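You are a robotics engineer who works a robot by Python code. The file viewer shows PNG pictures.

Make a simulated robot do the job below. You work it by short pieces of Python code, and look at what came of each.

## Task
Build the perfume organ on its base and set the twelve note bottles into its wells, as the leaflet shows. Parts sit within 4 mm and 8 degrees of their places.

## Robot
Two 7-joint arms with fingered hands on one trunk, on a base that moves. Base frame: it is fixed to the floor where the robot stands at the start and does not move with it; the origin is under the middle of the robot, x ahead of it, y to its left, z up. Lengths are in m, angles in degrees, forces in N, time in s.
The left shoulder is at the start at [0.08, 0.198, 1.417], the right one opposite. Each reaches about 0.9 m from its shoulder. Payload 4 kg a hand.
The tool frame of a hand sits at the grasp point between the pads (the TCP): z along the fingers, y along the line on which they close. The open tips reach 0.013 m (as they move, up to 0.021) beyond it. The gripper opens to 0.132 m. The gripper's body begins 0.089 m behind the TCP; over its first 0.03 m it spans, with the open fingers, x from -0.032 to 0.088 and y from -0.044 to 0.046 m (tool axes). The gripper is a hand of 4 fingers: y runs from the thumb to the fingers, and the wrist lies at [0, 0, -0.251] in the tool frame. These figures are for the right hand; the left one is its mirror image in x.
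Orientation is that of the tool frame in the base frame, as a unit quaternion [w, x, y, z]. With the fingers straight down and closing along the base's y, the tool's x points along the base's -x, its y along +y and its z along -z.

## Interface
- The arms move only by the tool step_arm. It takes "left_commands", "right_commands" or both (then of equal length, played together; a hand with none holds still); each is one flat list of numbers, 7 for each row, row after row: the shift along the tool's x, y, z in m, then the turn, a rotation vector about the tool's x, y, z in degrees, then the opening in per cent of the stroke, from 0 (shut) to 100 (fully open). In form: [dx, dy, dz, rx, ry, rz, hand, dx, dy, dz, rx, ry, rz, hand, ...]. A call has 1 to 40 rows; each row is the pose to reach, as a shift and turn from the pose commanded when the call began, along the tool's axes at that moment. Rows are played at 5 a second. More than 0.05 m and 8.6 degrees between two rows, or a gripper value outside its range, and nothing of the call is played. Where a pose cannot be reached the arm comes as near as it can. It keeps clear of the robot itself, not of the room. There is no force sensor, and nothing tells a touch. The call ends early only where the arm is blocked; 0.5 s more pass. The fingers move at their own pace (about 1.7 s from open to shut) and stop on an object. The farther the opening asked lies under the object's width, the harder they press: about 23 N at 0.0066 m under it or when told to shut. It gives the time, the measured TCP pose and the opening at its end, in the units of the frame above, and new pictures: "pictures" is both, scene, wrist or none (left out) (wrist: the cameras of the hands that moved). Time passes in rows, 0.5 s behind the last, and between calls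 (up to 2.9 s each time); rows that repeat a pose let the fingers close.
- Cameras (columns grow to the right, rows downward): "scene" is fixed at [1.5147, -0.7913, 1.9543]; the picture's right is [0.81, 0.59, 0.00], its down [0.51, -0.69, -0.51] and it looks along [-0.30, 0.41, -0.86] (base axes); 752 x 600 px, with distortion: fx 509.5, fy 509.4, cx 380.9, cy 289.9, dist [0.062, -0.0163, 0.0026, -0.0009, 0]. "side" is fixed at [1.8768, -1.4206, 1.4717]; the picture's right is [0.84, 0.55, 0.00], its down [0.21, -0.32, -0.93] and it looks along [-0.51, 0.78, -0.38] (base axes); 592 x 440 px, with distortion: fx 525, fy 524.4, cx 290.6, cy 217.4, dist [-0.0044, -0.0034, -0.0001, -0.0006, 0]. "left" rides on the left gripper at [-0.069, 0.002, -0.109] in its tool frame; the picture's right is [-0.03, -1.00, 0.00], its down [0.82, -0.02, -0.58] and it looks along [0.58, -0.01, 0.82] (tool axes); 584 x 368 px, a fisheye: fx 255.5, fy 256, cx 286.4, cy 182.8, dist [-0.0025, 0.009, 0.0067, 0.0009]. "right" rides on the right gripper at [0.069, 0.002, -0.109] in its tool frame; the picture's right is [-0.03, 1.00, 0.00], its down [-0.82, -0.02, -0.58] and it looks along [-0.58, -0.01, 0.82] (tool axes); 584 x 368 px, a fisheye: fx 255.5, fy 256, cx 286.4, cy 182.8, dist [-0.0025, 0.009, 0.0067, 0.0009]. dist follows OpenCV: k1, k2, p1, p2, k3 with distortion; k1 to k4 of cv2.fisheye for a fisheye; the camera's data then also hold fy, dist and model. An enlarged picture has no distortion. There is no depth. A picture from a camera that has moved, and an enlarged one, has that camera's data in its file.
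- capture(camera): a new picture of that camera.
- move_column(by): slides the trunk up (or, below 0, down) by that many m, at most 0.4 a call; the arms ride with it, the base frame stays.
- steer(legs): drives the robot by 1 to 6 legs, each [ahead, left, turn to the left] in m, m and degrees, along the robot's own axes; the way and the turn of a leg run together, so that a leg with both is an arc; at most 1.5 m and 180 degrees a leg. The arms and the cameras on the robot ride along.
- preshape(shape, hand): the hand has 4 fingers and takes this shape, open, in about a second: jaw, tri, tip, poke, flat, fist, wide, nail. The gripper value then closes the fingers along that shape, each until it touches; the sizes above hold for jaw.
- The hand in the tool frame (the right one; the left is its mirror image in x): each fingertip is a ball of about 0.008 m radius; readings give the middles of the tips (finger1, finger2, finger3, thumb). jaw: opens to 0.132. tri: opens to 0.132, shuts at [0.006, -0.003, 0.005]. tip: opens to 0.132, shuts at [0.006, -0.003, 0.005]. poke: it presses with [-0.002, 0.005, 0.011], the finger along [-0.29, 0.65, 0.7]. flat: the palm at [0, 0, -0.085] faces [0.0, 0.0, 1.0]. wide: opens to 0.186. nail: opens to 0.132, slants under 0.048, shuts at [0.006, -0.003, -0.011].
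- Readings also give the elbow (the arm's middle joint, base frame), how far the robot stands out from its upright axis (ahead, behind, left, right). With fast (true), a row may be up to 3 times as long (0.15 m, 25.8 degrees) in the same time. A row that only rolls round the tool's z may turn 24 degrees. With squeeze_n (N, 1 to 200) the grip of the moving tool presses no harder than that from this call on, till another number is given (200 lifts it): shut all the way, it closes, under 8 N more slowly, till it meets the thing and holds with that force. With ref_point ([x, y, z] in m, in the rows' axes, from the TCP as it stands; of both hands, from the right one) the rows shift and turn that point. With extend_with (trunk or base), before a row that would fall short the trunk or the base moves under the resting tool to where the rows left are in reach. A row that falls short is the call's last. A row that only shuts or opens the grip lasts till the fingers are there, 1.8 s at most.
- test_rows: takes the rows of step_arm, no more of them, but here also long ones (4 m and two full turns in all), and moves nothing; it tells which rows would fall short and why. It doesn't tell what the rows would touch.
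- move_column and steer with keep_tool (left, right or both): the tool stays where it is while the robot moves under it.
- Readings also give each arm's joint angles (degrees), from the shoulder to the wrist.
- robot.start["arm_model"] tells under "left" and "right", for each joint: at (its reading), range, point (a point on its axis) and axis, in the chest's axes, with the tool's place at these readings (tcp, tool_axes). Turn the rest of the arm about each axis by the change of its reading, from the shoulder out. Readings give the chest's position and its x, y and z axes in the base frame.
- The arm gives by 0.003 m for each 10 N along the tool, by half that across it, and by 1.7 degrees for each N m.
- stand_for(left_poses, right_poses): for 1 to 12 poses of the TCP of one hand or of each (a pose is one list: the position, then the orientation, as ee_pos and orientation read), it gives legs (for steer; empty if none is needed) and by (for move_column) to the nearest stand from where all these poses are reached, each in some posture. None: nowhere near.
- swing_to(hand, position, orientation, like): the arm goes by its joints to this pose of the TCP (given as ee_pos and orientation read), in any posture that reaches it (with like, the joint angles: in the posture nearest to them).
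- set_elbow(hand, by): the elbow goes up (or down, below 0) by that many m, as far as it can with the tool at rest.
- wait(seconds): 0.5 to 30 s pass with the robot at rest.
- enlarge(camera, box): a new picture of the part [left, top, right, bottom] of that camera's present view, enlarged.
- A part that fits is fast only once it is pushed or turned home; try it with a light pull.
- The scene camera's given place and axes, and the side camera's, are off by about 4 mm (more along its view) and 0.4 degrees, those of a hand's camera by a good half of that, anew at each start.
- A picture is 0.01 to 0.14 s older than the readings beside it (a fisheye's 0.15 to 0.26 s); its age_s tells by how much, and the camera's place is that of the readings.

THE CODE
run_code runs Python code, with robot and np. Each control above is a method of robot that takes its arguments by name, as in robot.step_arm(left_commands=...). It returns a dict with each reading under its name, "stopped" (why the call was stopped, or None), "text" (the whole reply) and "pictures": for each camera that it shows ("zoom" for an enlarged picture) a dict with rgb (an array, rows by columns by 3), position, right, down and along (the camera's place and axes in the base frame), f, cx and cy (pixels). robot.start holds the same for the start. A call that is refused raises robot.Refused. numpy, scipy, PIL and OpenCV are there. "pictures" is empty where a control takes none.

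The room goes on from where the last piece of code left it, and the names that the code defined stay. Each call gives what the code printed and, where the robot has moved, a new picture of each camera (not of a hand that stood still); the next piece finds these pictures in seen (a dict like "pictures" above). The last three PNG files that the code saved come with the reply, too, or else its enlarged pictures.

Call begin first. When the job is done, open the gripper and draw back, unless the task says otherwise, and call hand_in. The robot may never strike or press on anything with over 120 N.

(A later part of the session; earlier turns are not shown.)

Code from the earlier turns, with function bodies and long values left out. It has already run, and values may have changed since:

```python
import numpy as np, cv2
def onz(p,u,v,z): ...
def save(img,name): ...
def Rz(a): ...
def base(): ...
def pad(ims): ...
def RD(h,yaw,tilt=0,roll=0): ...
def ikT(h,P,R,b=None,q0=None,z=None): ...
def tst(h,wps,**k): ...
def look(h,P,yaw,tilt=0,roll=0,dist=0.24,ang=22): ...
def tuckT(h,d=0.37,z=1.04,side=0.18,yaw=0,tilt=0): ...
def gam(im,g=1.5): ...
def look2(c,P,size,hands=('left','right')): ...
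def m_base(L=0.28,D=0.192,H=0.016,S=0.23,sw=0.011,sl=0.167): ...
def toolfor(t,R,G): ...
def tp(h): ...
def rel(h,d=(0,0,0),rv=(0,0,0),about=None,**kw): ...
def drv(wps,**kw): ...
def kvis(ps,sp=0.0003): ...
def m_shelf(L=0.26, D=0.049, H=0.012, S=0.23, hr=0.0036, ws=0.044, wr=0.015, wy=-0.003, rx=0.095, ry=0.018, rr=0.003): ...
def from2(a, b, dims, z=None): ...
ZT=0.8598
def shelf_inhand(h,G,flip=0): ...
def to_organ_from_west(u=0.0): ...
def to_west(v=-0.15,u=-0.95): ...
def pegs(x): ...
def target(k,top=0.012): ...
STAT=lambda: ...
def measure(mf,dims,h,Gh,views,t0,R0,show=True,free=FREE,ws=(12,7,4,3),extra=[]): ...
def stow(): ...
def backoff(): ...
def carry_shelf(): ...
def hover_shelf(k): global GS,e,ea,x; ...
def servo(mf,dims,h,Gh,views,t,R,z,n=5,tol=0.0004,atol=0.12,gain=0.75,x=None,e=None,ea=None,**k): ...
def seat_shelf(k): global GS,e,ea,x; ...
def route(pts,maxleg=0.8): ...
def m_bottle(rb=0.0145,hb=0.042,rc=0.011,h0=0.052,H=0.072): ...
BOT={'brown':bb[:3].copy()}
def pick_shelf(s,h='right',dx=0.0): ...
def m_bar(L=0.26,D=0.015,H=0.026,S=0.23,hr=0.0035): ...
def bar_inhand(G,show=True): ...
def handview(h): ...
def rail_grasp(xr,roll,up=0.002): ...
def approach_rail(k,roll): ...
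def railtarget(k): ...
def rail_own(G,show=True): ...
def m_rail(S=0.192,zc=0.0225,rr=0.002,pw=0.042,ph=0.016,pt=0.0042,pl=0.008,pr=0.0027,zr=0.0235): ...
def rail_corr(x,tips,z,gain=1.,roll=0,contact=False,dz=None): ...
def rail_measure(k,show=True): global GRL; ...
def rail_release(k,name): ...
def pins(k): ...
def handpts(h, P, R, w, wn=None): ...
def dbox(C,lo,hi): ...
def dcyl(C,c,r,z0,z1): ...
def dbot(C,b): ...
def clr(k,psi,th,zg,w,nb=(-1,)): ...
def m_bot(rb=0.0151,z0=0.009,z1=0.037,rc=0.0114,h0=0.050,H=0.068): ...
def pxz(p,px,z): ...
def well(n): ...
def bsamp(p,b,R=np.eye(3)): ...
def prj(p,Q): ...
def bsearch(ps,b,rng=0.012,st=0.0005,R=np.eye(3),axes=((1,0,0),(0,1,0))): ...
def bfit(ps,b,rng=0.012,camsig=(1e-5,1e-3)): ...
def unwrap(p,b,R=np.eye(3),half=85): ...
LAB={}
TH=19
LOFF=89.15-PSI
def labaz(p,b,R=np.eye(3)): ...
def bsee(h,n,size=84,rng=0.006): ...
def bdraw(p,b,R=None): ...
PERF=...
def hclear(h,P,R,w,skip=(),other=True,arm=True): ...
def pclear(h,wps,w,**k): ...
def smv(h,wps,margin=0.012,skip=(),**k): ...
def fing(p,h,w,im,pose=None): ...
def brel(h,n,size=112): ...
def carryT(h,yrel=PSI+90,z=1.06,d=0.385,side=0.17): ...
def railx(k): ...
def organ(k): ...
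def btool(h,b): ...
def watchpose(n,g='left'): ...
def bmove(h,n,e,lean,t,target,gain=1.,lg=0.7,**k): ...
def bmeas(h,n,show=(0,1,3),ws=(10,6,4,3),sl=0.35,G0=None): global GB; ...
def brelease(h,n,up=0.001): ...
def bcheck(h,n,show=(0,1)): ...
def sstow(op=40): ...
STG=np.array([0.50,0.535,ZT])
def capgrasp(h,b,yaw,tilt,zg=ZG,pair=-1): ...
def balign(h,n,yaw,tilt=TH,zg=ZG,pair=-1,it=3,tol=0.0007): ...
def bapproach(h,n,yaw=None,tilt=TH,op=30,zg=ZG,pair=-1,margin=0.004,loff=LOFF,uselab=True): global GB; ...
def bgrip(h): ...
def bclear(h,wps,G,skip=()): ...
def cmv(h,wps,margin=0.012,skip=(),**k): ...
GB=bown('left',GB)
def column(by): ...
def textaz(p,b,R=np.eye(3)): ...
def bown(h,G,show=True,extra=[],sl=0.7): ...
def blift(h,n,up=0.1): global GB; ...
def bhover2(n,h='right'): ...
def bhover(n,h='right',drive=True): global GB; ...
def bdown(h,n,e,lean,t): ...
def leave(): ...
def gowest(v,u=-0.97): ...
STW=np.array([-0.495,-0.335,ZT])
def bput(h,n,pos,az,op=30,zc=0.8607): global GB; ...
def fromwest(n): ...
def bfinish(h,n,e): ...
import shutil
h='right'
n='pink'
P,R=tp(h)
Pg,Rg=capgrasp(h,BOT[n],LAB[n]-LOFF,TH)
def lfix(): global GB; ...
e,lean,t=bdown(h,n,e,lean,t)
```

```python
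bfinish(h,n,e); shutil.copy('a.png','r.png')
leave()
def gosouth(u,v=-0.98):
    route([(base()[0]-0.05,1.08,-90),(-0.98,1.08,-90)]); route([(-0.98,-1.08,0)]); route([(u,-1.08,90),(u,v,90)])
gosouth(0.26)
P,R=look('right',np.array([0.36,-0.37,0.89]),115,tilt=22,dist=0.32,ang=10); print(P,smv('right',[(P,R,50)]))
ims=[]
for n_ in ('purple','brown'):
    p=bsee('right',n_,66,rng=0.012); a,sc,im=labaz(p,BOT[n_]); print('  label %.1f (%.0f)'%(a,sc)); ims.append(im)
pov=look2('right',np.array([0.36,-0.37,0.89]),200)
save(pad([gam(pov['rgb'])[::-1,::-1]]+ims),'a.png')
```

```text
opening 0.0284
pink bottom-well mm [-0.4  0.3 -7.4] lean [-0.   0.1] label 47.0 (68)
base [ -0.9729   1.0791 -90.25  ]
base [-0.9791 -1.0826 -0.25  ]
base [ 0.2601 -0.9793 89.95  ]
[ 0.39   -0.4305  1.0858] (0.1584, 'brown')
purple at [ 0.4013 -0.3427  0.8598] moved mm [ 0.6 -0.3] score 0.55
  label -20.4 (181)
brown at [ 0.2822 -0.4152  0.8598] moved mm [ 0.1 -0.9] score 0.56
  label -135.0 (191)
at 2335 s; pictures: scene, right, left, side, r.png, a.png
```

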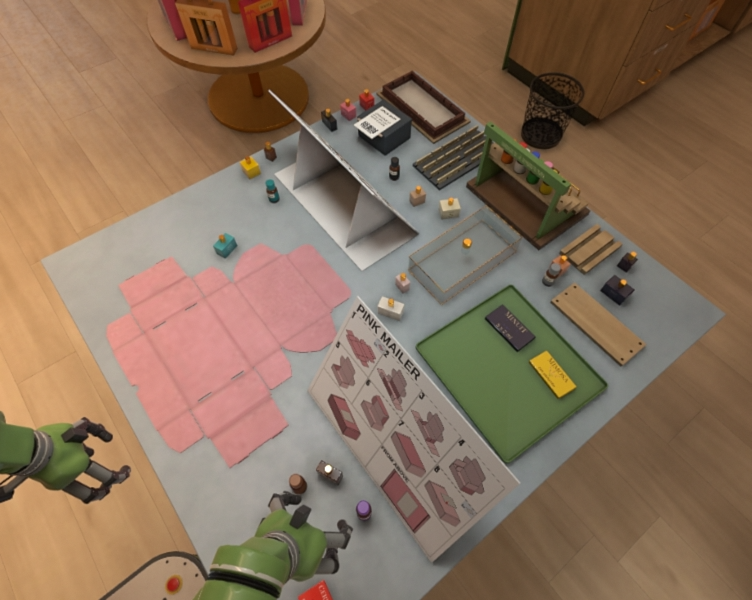

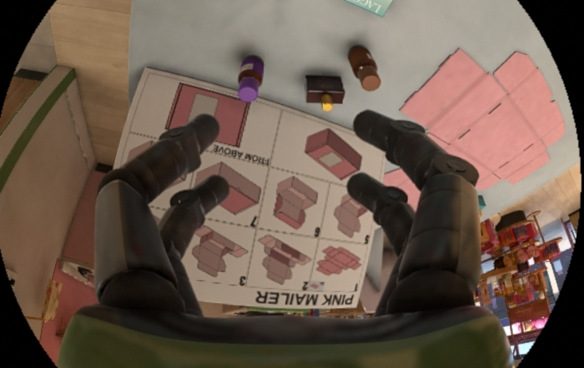

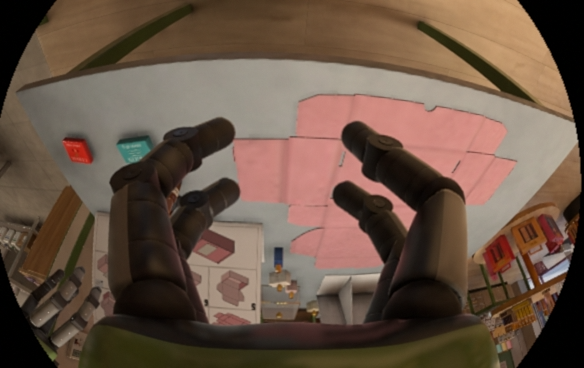

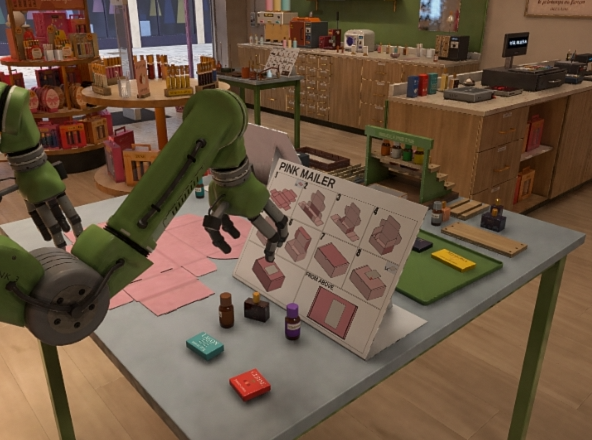

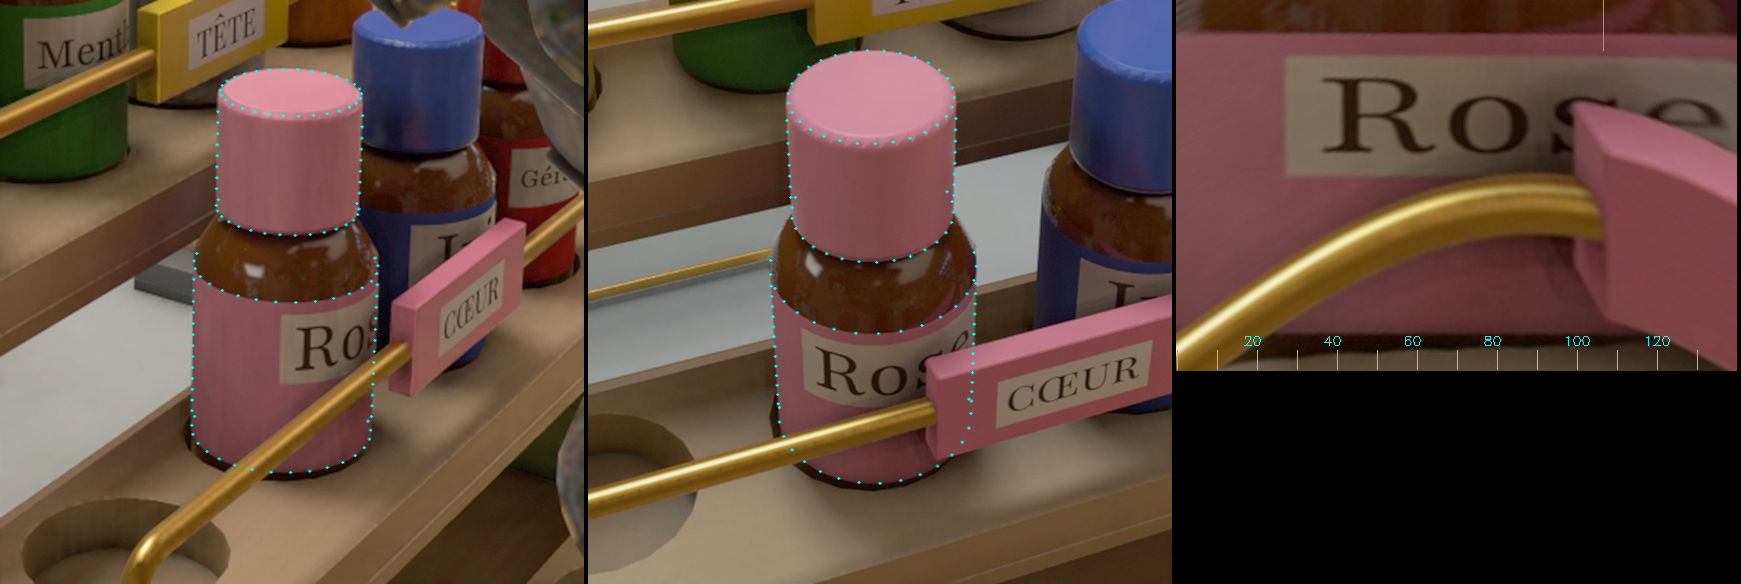

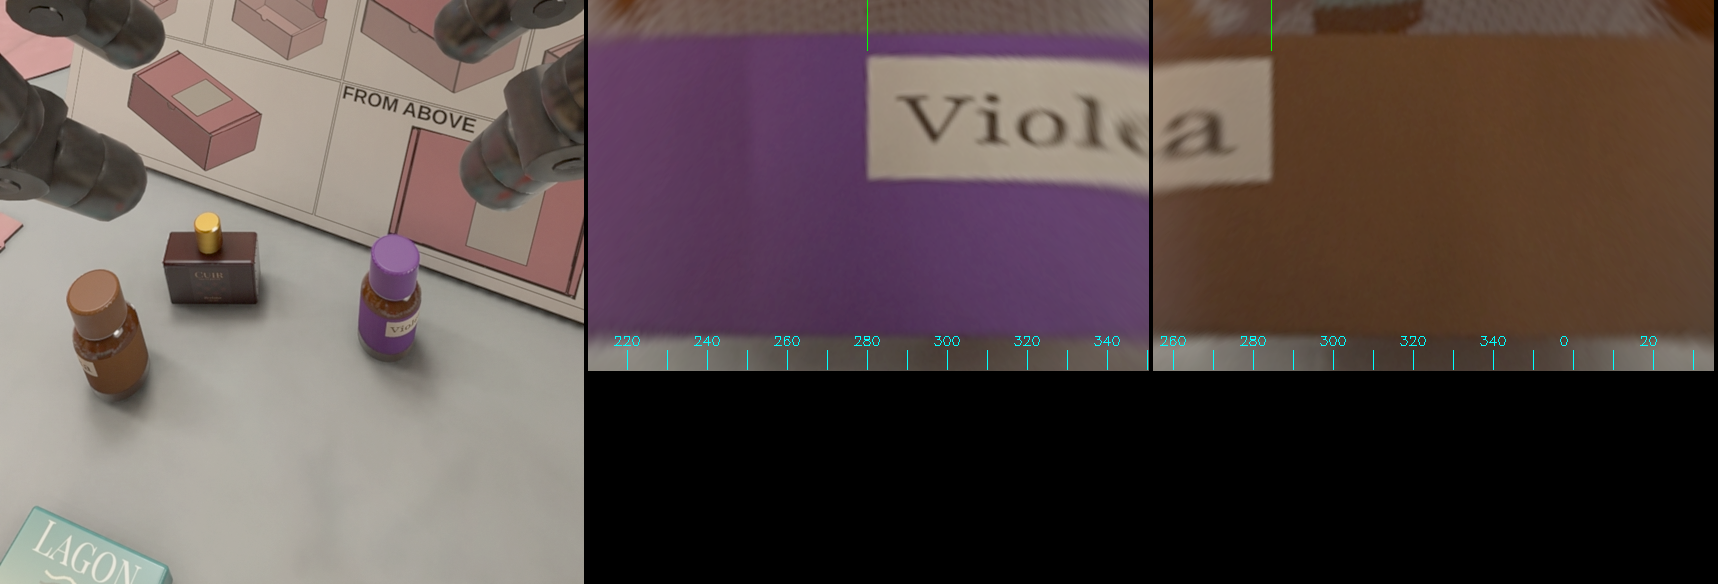

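```python
LAB['purple']=-20.4; LAB['brown']=-135.; n='purple'; h='right'
print(onz(pov,583-208,583-222,ZT+0.058)); PERF[12]=onz(pov,583-208,583-222,ZT+0.058)[:2]
P,R=capgrasp(h,BOT[n],LAB[n]-LOFF-1.5,TH); print(hclear(h,P,R,0.04,skip=(n,'table')),ikT(h,P,R)); r=tst(h,[(P+[0,0,0.1],R),(P,R)]); print(r)
if 'every' in str(r):
    smv(h,[(P+[0,0,0.09],R,30)]); b=bapproach(h,n,loff=LOFF+1.5)
```

```text
[ 0.3044 -0.3548  0.9178]
(0.0151, 'mail1') (array([  2.,  28.,  -1.,  73., 161., 106.,   6.]), np.float64(0.0), np.float64(0.0))
every row is in reach
purple at [ 0.4017 -0.343   0.8598] moved mm [ 0.3 -0.2] score 0.50
label -22.2 (150), was -20.4
(0.0265, 'mail1')
(0.0178, 'mail1')
b [ 0.4022 -0.3438  0.86  ] 0.57 grasp err mm (tool) [0.5 0.1 0.2]
at 2342 s; pictures: scene, right, side, a.png
```

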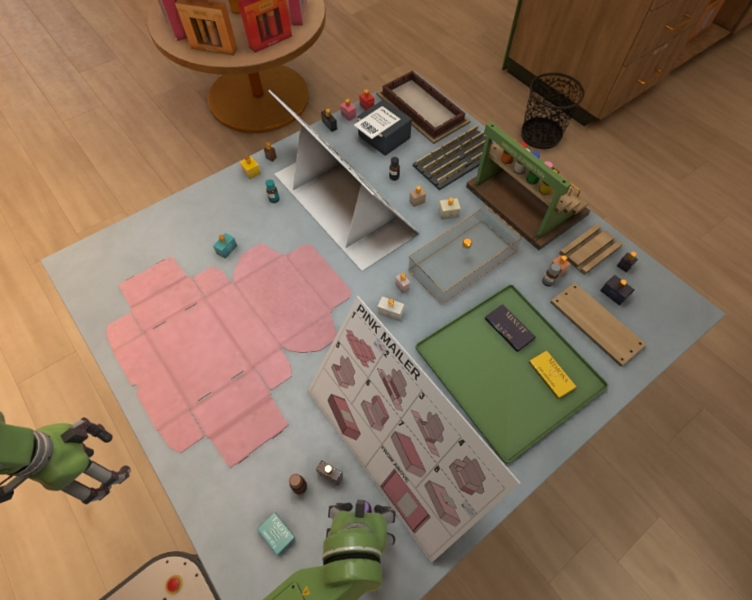

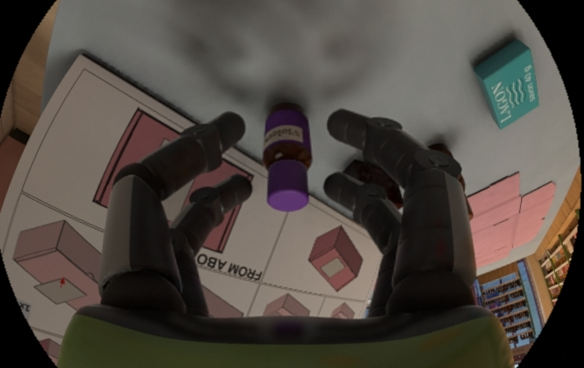

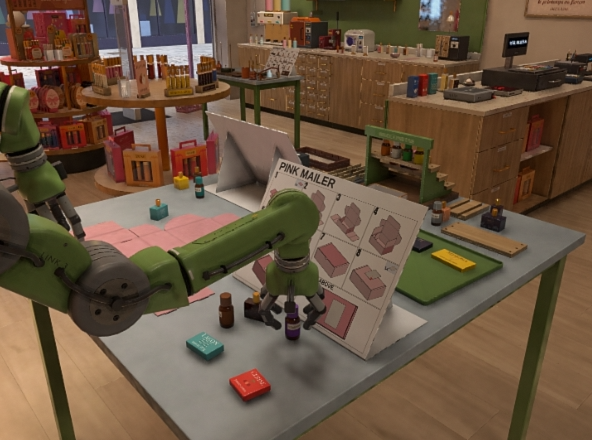

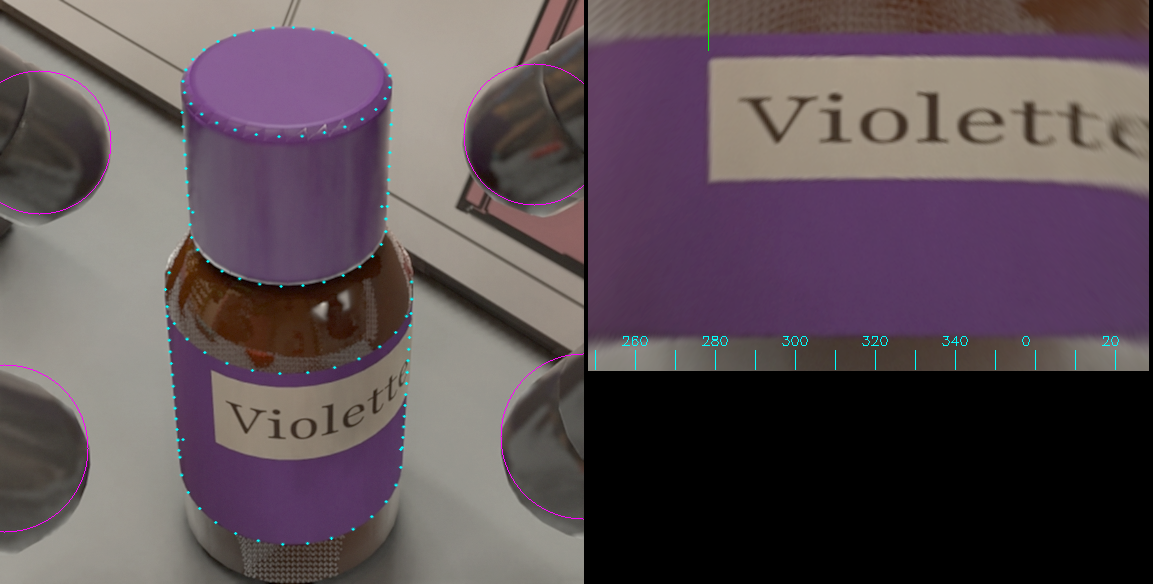

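```python
def fromsouth(n):
    route([(base()[0],-1.08,90),(-0.98,-1.08,90)]); route([(-0.985,-0.2,0)]); fromwest(n)
lfix(); blift(h,n,0.11)
print(cmv(h,[(carryT(h,z=1.08)[0]+[0.0,0.08,0],RD(h,105,TH)),carryT(h,z=1.08)],step=0.03))
fromsouth(n); e,lean,t=bhover(n); e,lean,t=bdown(h,n,e,lean,t)
```

```text
0.0168 [ 0.0156  0.0175 -0.0183 -0.0178]
cap in tool mm [-18.5   0.1   5.1] lean [-0.5  0.3] bottom [ 0.4025 -0.3443  0.8747]
((0.0636, 'mail1'), (0.0851, 'mail2'))
base [-0.9856 -1.0779 89.45  ]
base [-0.9841 -0.2047 -0.05  ]
base [-0.9903  1.0713 -0.05  ]
base [  0.2623   1.1069 -88.15  ]
base [  0.2691   1.0538 -89.95  ]
cap in tool mm [-18.3   0.4   4.7] lean [-0.2 -0.4] bottom [0.0895 0.6503 1.0206]
((0.0122, 'rail1'), (0.044, 'hand'))
purple bottom-well mm [-0.3 29.9 43.2] lean [-0.4 -0.2] cap in tool [-18.3  -0.3   4.9]
purple bottom-well mm [-0.4 -0.2 37.9] lean [ 0.  -0.2] cap in tool [-18.3   0.4   5.3]
purple bottom-well mm [-0.2  1.4 12.8] lean [ 0.6 -0.7] cap in tool [-18.3  -0.1   5.2]
purple bottom-well mm [-0.1  0.6  4.3] lean [ 0.1 -0.2] cap in tool [-18.8  -0.    5.7]
purple bottom-well mm [1.2 0.6 2.5] lean [-0.2  0. ] cap in tool [-18.3   0.1   5.2]
purple bottom-well mm [0.5 0.8 2.1] lean [ 0.1 -0.3] cap in tool [-18.1   0.5   4.8]
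purple bottom-well mm [-0.6  0.1  1.9] lean [ 0.1 -0.4] cap in tool [-18.3   0.    5. ]
purple bottom-well mm [-0.3 -0.4  1.9] lean [-0.5 -0. ] cap in tool [-18.3  -0.2   5. ]
purple bottom-well mm [ 0.6 -0.1 -2.7] lean [-0.2 -0.1] cap in tool [-18.2   0.5   4.3]
slip in pinch mm 0.7 hand clearance (0.006, 'pink')
at 2549 s; pictures: scene, right, left, side, a.png
```

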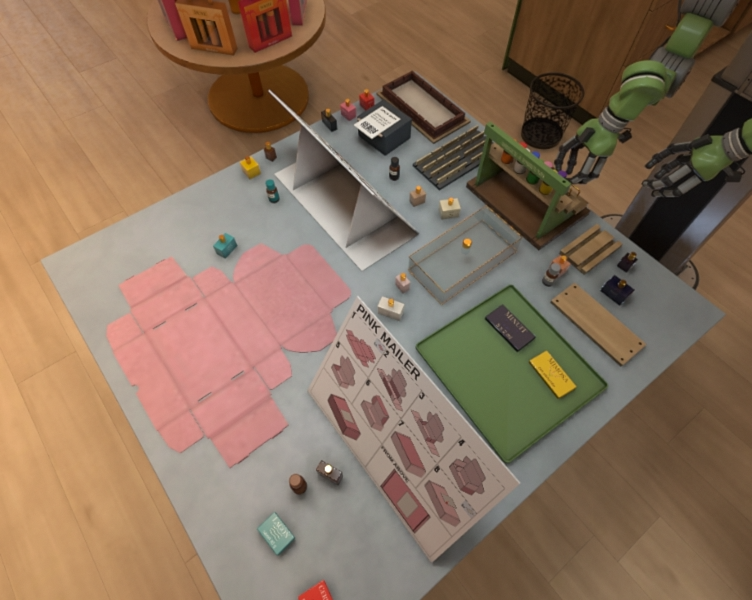

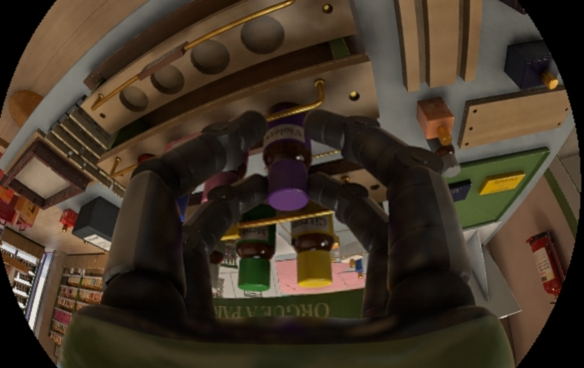

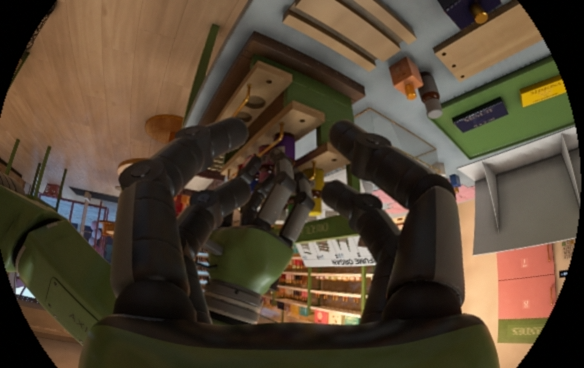

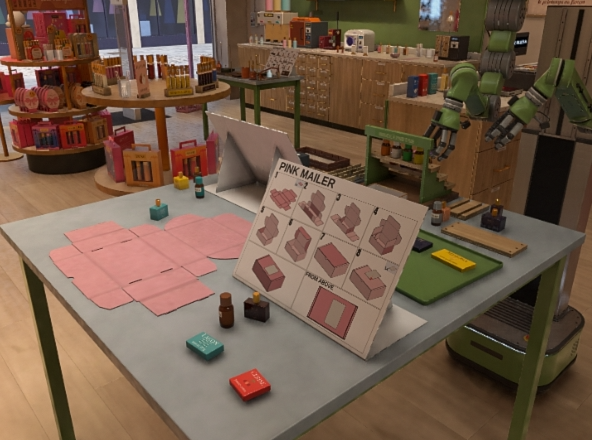

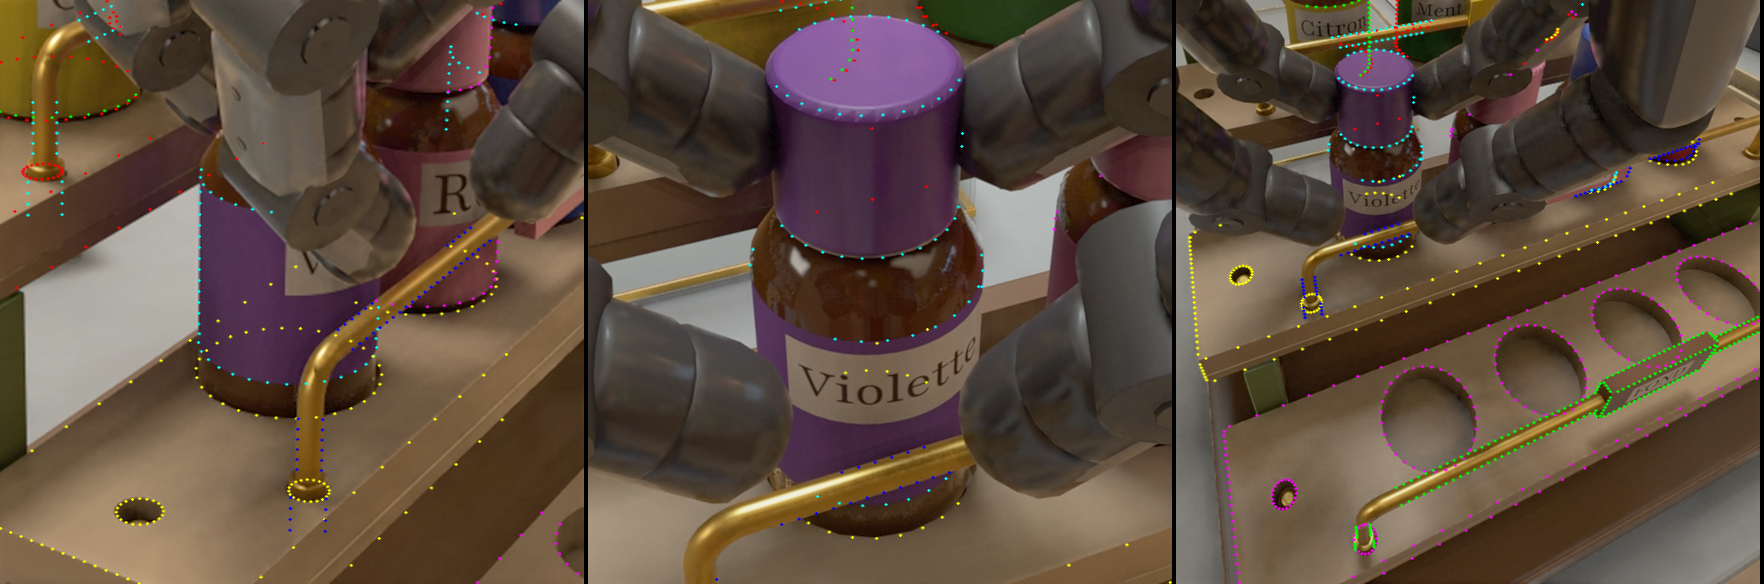

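```python
bfinish(h,n,e); shutil.copy('a.png','r.png')
leave(); route([(base()[0]-0.05,1.08,-90),(-0.40,1.08,-90),(-0.40,0.97,-90)])
n='black'; h='left'
P,R=look(h,BOT[n]+[0,0,0.03],-90,tilt=TH,dist=0.27,ang=10); print(P,smv(h,[(P,R,40)]))
p=bsee(h,n,rng=0.01); pov=look2(h,BOT[n]+[0,0,0.04],240)
for yw in (-120,-105,-90,-75,-60):
    P,R=capgrasp(h,BOT[n],yw,TH); print(yw,hclear(h,P,R,0.04,skip=(n,'table')),ikT(h,P,R)[1:])
save(gam(pov['rgb'])[::-1,::-1],'a.png')
```

```text
opening 0.028
purple bottom-well mm [ 0.1  0.4 -7.5] lean [0.1 0.1] label 85.7 (145)
base [ -0.4005   0.9712 -89.85  ]
[-0.2436  0.2943  1.0457] (0.0825, 'printer')
black at [-0.2439  0.2678  0.8598] moved mm [2.1 1.5] score 0.59
-120 (0.0207, 'perf3') (np.float64(0.9), np.float64(0.8))
-105 (0.0207, 'printer') (np.float64(0.0), np.float64(0.0))
-90 (0.0129, 'printer') (np.float64(0.0), np.float64(0.0))
-75 (0.0018, 'printer') (np.float64(0.0), np.float64(0.0))
-60 (-0.0051, 'printer') (np.float64(0.0), np.float64(0.0))
at 2577 s; pictures: scene, right, left, side, r.png, a.png
```

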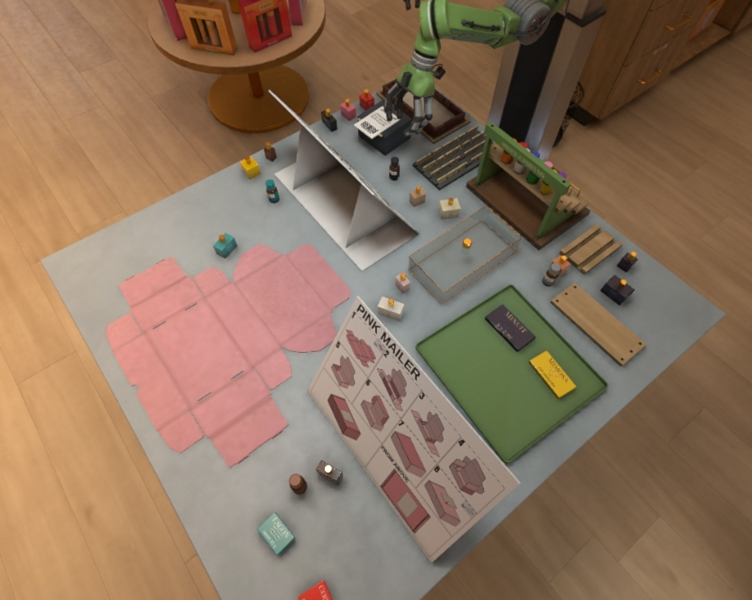

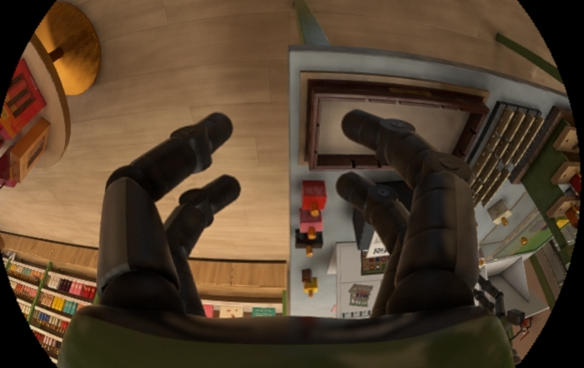

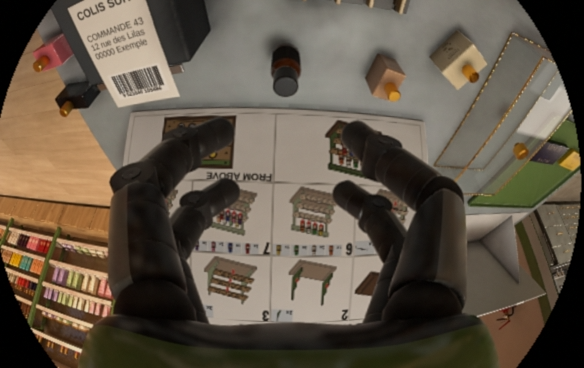

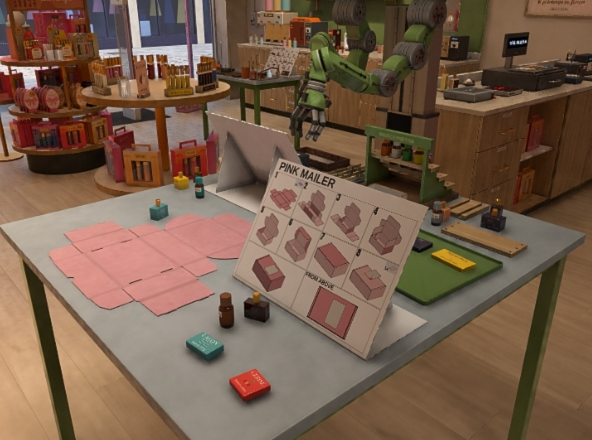

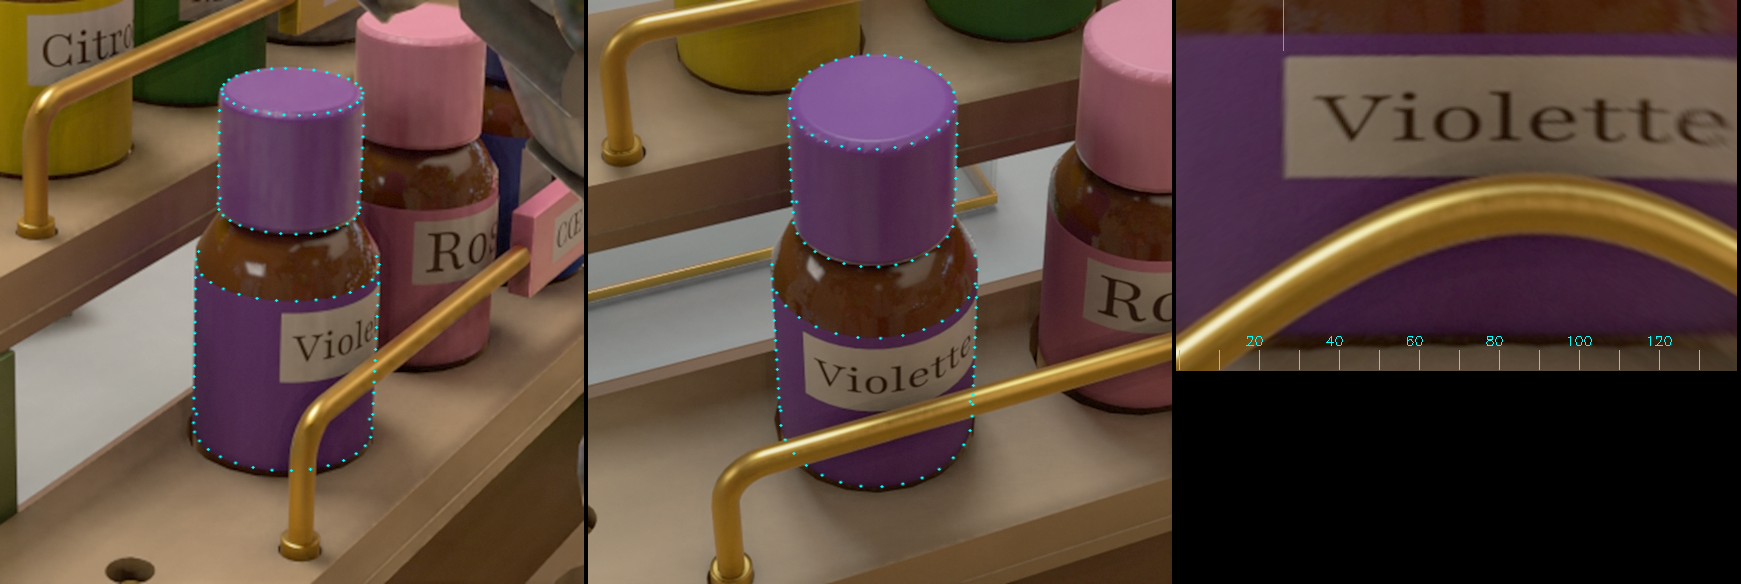

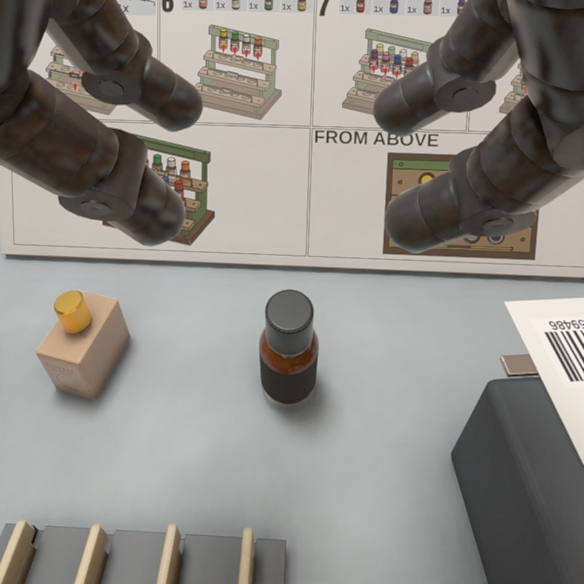

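```python
b=bapproach(h,n,-105,uselab=False)
```

```text
black at [-0.2454  0.2668  0.8598] moved mm [-1.5 -1.1] score 0.56
label 65.7 (9), was -76
(0.0244, 'printer')
(0.0206, 'printer')
b [-0.2437  0.2686  0.8611] 0.57 grasp err mm (tool) [1.  1.6 0.2]
b [-0.2441  0.268   0.8611] 0.56 grasp err mm (tool) [-0.5  0.1 -0.3]
at 2584 s; pictures: scene, left, side, a.png
```

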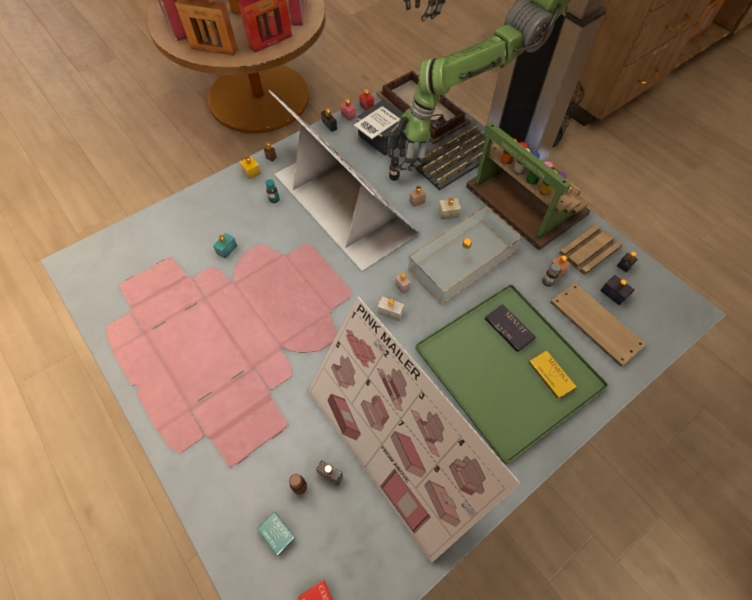

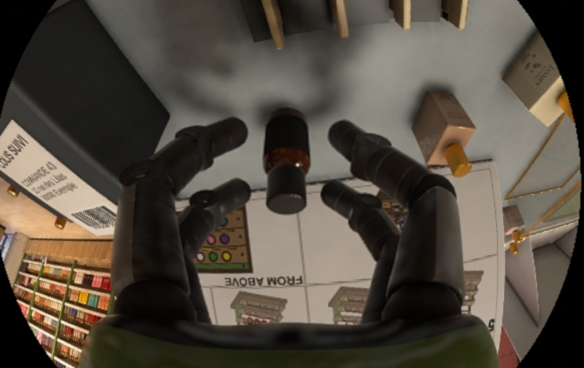

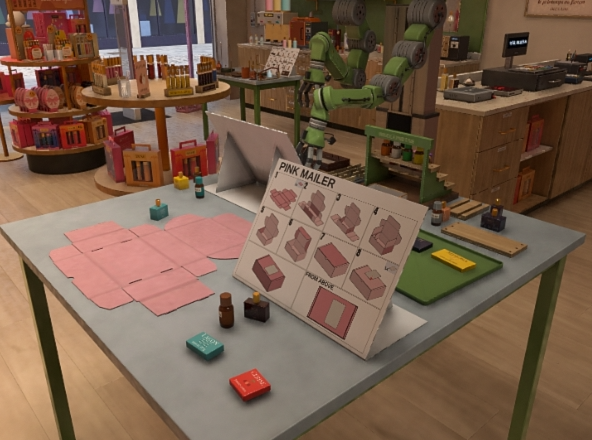

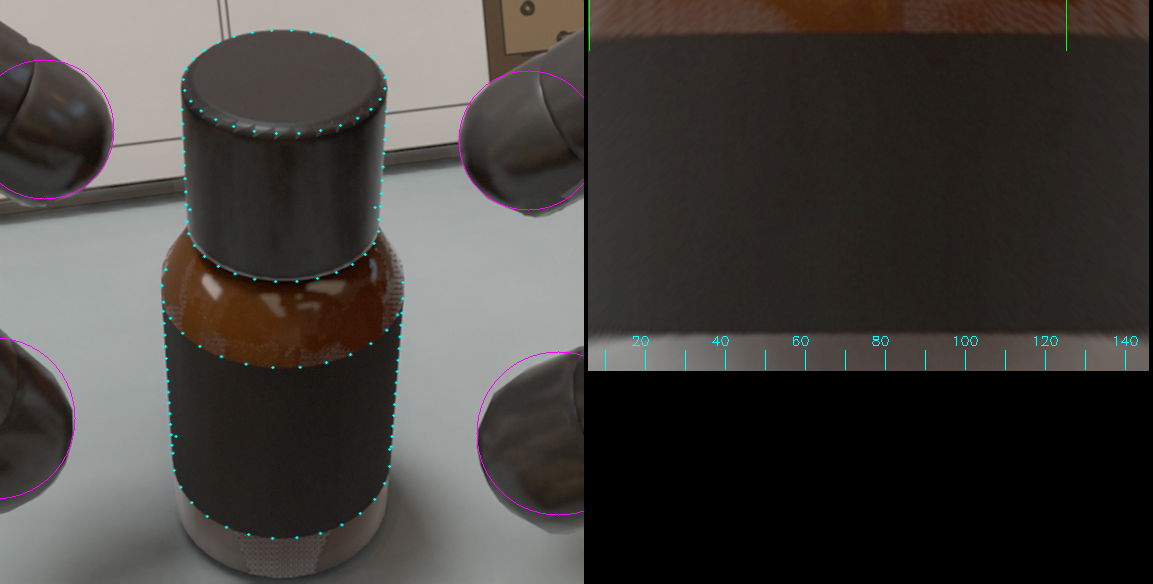

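```python
blift(h,n,0.13)
print(cmv(h,[(carryT(h,z=1.08)[0]+[0,-0.12,0],RD(h,-108,TH)),carryT(h,z=1.08)],step=0.03))
route([(-0.40,1.08,-90),(0.5,1.08,-90),(0.5,1.01,-90)])
for az in (-170,-160,-150):
    P,R=toolfor(STG,Rz(az),GB); r=tst('left',[([P[0],P[1],P[2]+0.12],R),(P,R)]); print(az,str(r)[:160])
```

```text
0.0163 [ 0.0159  0.0178 -0.0178 -0.0171]
cap in tool mm [19.4 -0.1  6. ] lean [-0.4 -0.1] bottom [-0.2443  0.2669  0.8756]
((0.0708, 'printer'), (0.0908, 'bar'))
base [  0.5039   1.0133 -89.35  ]
-170 every row is in reach
-160 every row is in reach
-150 every row is in reach
at 2611 s; pictures: scene, right, left, side, 5177_zoom.png
```

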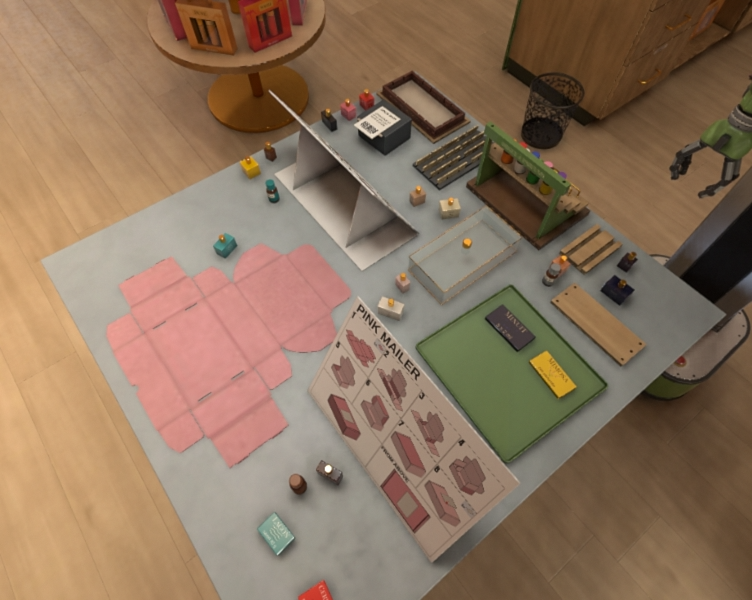

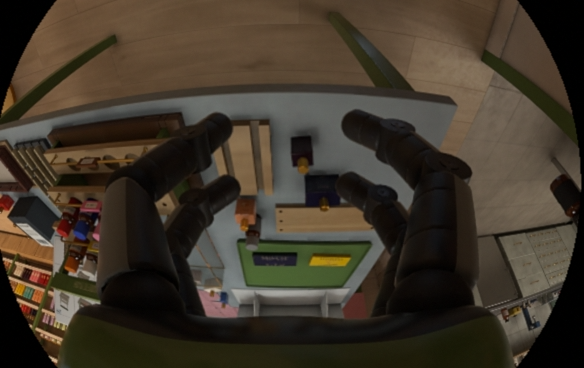

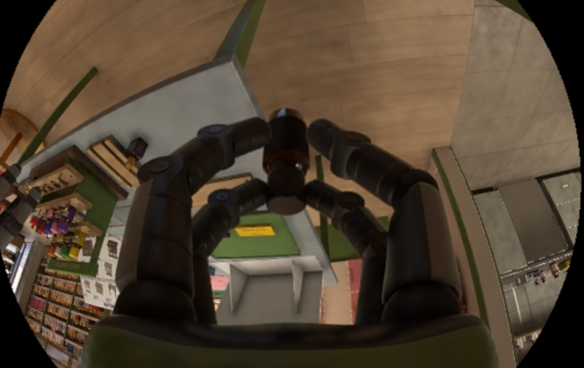

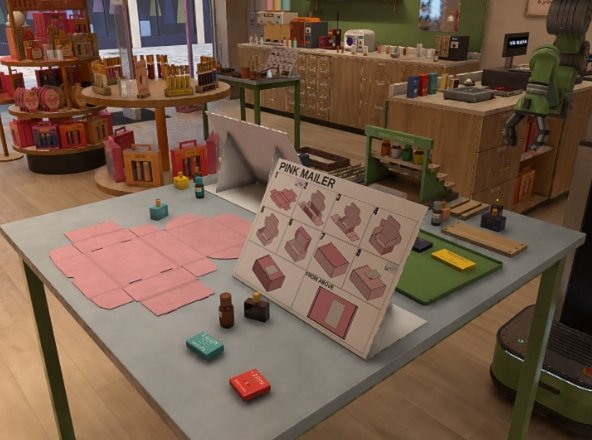

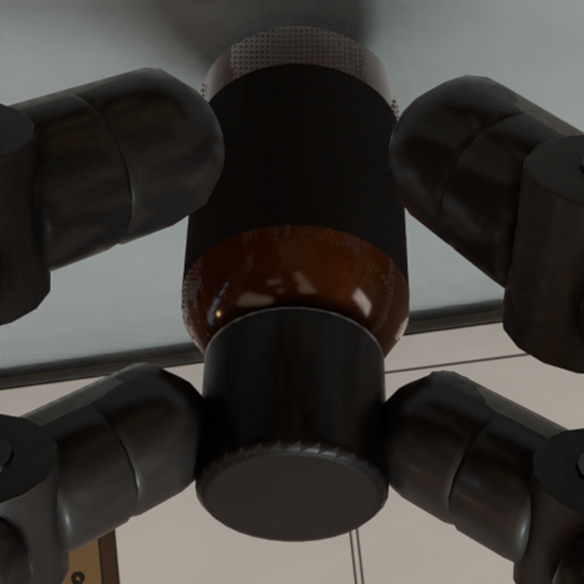

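```python
p=bput('left',n,STG,-170)
P,R=tp('left'); smv('left',[(P+[0.1,0.02,0.04],R,40),tuckT('left',d=0.34,z=1.06,side=0.19,tilt=12)])
h='right'
P,R=capgrasp(h,BOT[n],LAB[n]-LOFF,TH); print(smv(h,[(P+[-0.03,0.02,0.12],R,30),(P+[0,0,0.07],R)],skip=(n,)))
b=bapproach(h,n,loff=LOFF+1.5)
```

```text
cap in tool mm [20.1 -0.1  6.5] lean [-0.1 -1.1] bottom [0.671  0.6121 1.0206]
((0.0949, 'perf0'), (0.1001, 'perf0'))
cap in tool mm [20.2  0.4  6.9] lean [-0.2 -0.2] bottom [0.5015 0.5361 0.8836]
cap in tool mm [20.3 -0.3  6.9] lean [-0.3  0.3] bottom [0.4999 0.5337 0.864 ]
cap in tool mm [20.4 -0.2  5.9] lean [-0.2  0.3] bottom [0.5005 0.5357 0.8607]
slip mm 1.1
black at [0.4994 0.5347 0.8598] moved mm [-0.9  0.8] score 0.57
(0.0917, 'perf0')
black at [0.4974 0.5342 0.8598] moved mm [-2.  -0.5] score 0.57
label -169.0 (273), was -170
(0.0575, 'perf0')
(0.0407, 'table')
b [0.4981 0.5338 0.861 ] 0.53 grasp err mm (tool) [0.3 1.4 2. ]
b [0.4986 0.5332 0.8609] 0.51 grasp err mm (tool) [1.2 0.8 0.2]
b [0.4984 0.5331 0.8603] 0.54 grasp err mm (tool) [-0.2  0.8 -0.7]
b [0.498  0.5334 0.8609] 0.52 grasp err mm (tool) [ 0.1 -0.   0.7]
at 2646 s; pictures: scene, right, left, side, a.png
```

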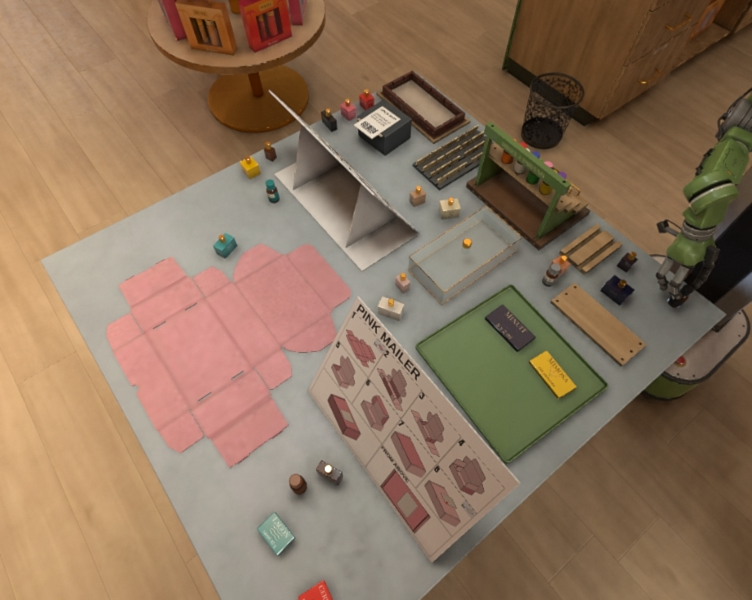

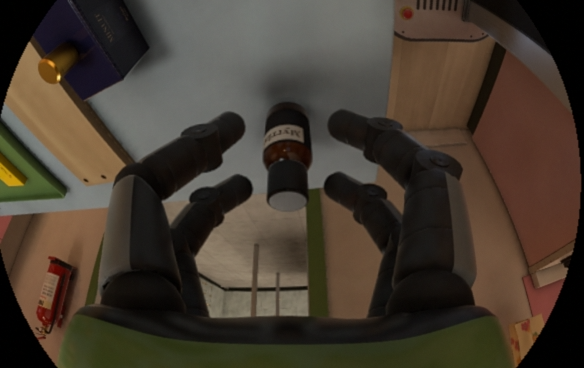

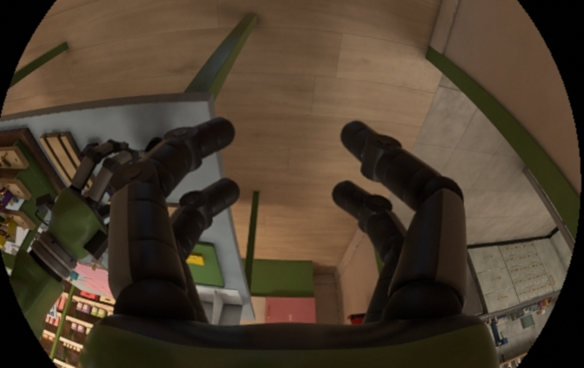

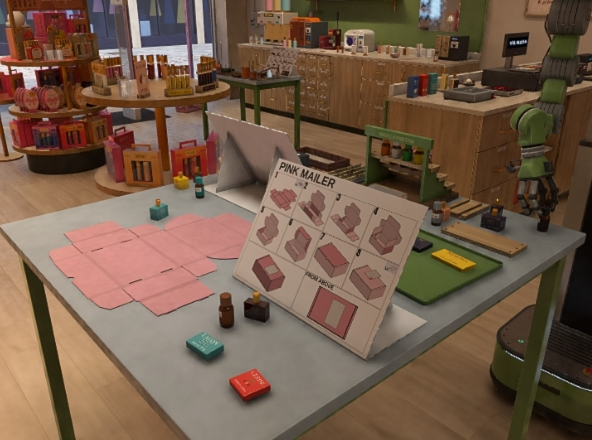

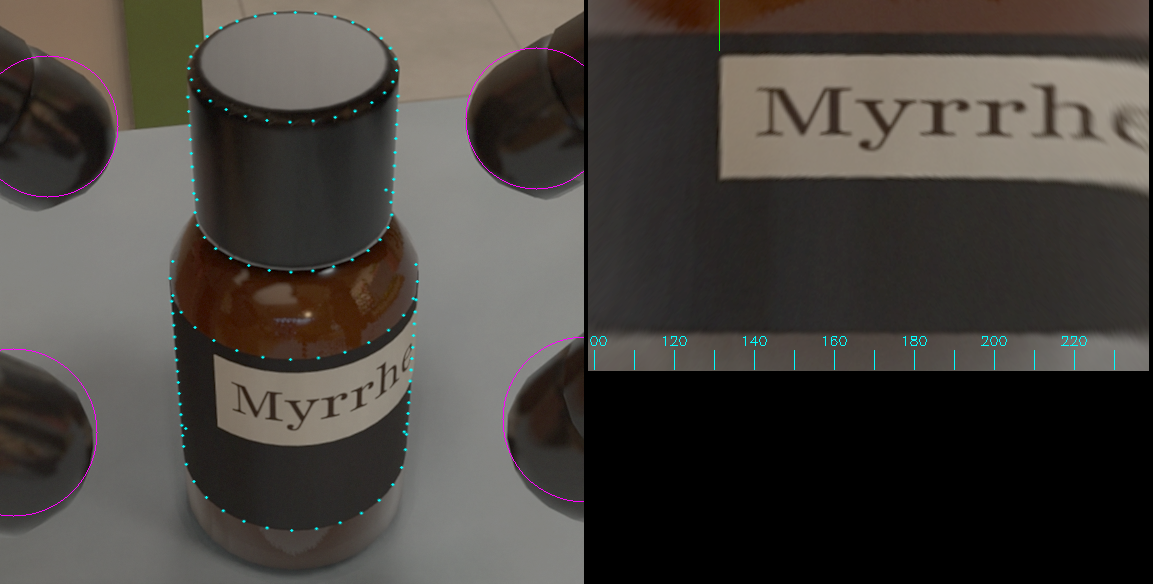

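```python
_org=organ
def organ(k):
    o=_org(k)
    return o+[s_ for s_ in STAT() if s_[0] is m_base] if k==0 else o
lfix(); blift(h,n,0.11); print(cmv(h,[carryT(h,z=1.08)],step=0.03))
route([(0.5,1.1,-90)])
e,lean,t=bhover(n); e,lean,t=bdown(h,n,e,lean,t)
```

```text
0.0175 [ 0.016   0.018  -0.0171 -0.0155]
cap in tool mm [-17.9  -0.2   4.2] lean [0.1 0.4] bottom [0.4978 0.533  0.8756]
((0.0784, 'perf1'), (0.1209, 'perf1'))
base [  0.4972   1.1011 -89.55  ]
base [  0.129    1.0991 -89.05  ]
cap in tool mm [-18.    0.1   4.2] lean [ 0.2 -0.4] bottom [-0.043   0.6942  1.0193]
((0.0126, 'rail0'), (0.0475, 'hand'))
black bottom-well mm [-0.8 27.4 41. ] lean [ 0.2 -0. ] cap in tool [-18.   -0.2   4.5]
black bottom-well mm [ 1.4  0.3 39.9] lean [-0.9  0.7] cap in tool [-17.9   0.3   4.6]
black bottom-well mm [ 0.4  2.8 13.8] lean [-0.1  0. ] cap in tool [-17.7  -0.2   4. ]
black bottom-well mm [-0.4  0.7  3.3] lean [-0.1 -0. ] cap in tool [-17.8  -0.2   4.4]
black bottom-well mm [ 0.  -0.1  1.6] lean [-0.4  0.1] cap in tool [-17.8  -0.1   4. ]
black bottom-well mm [ 0.1  0.1 -3.1] lean [-0.2 -0.2] cap in tool [-17.9   0.3   4.1]
slip in pinch mm -0.1 hand clearance (0.0113, 'rail1')
at 2690 s; pictures: scene, right, left, side, a.png
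```

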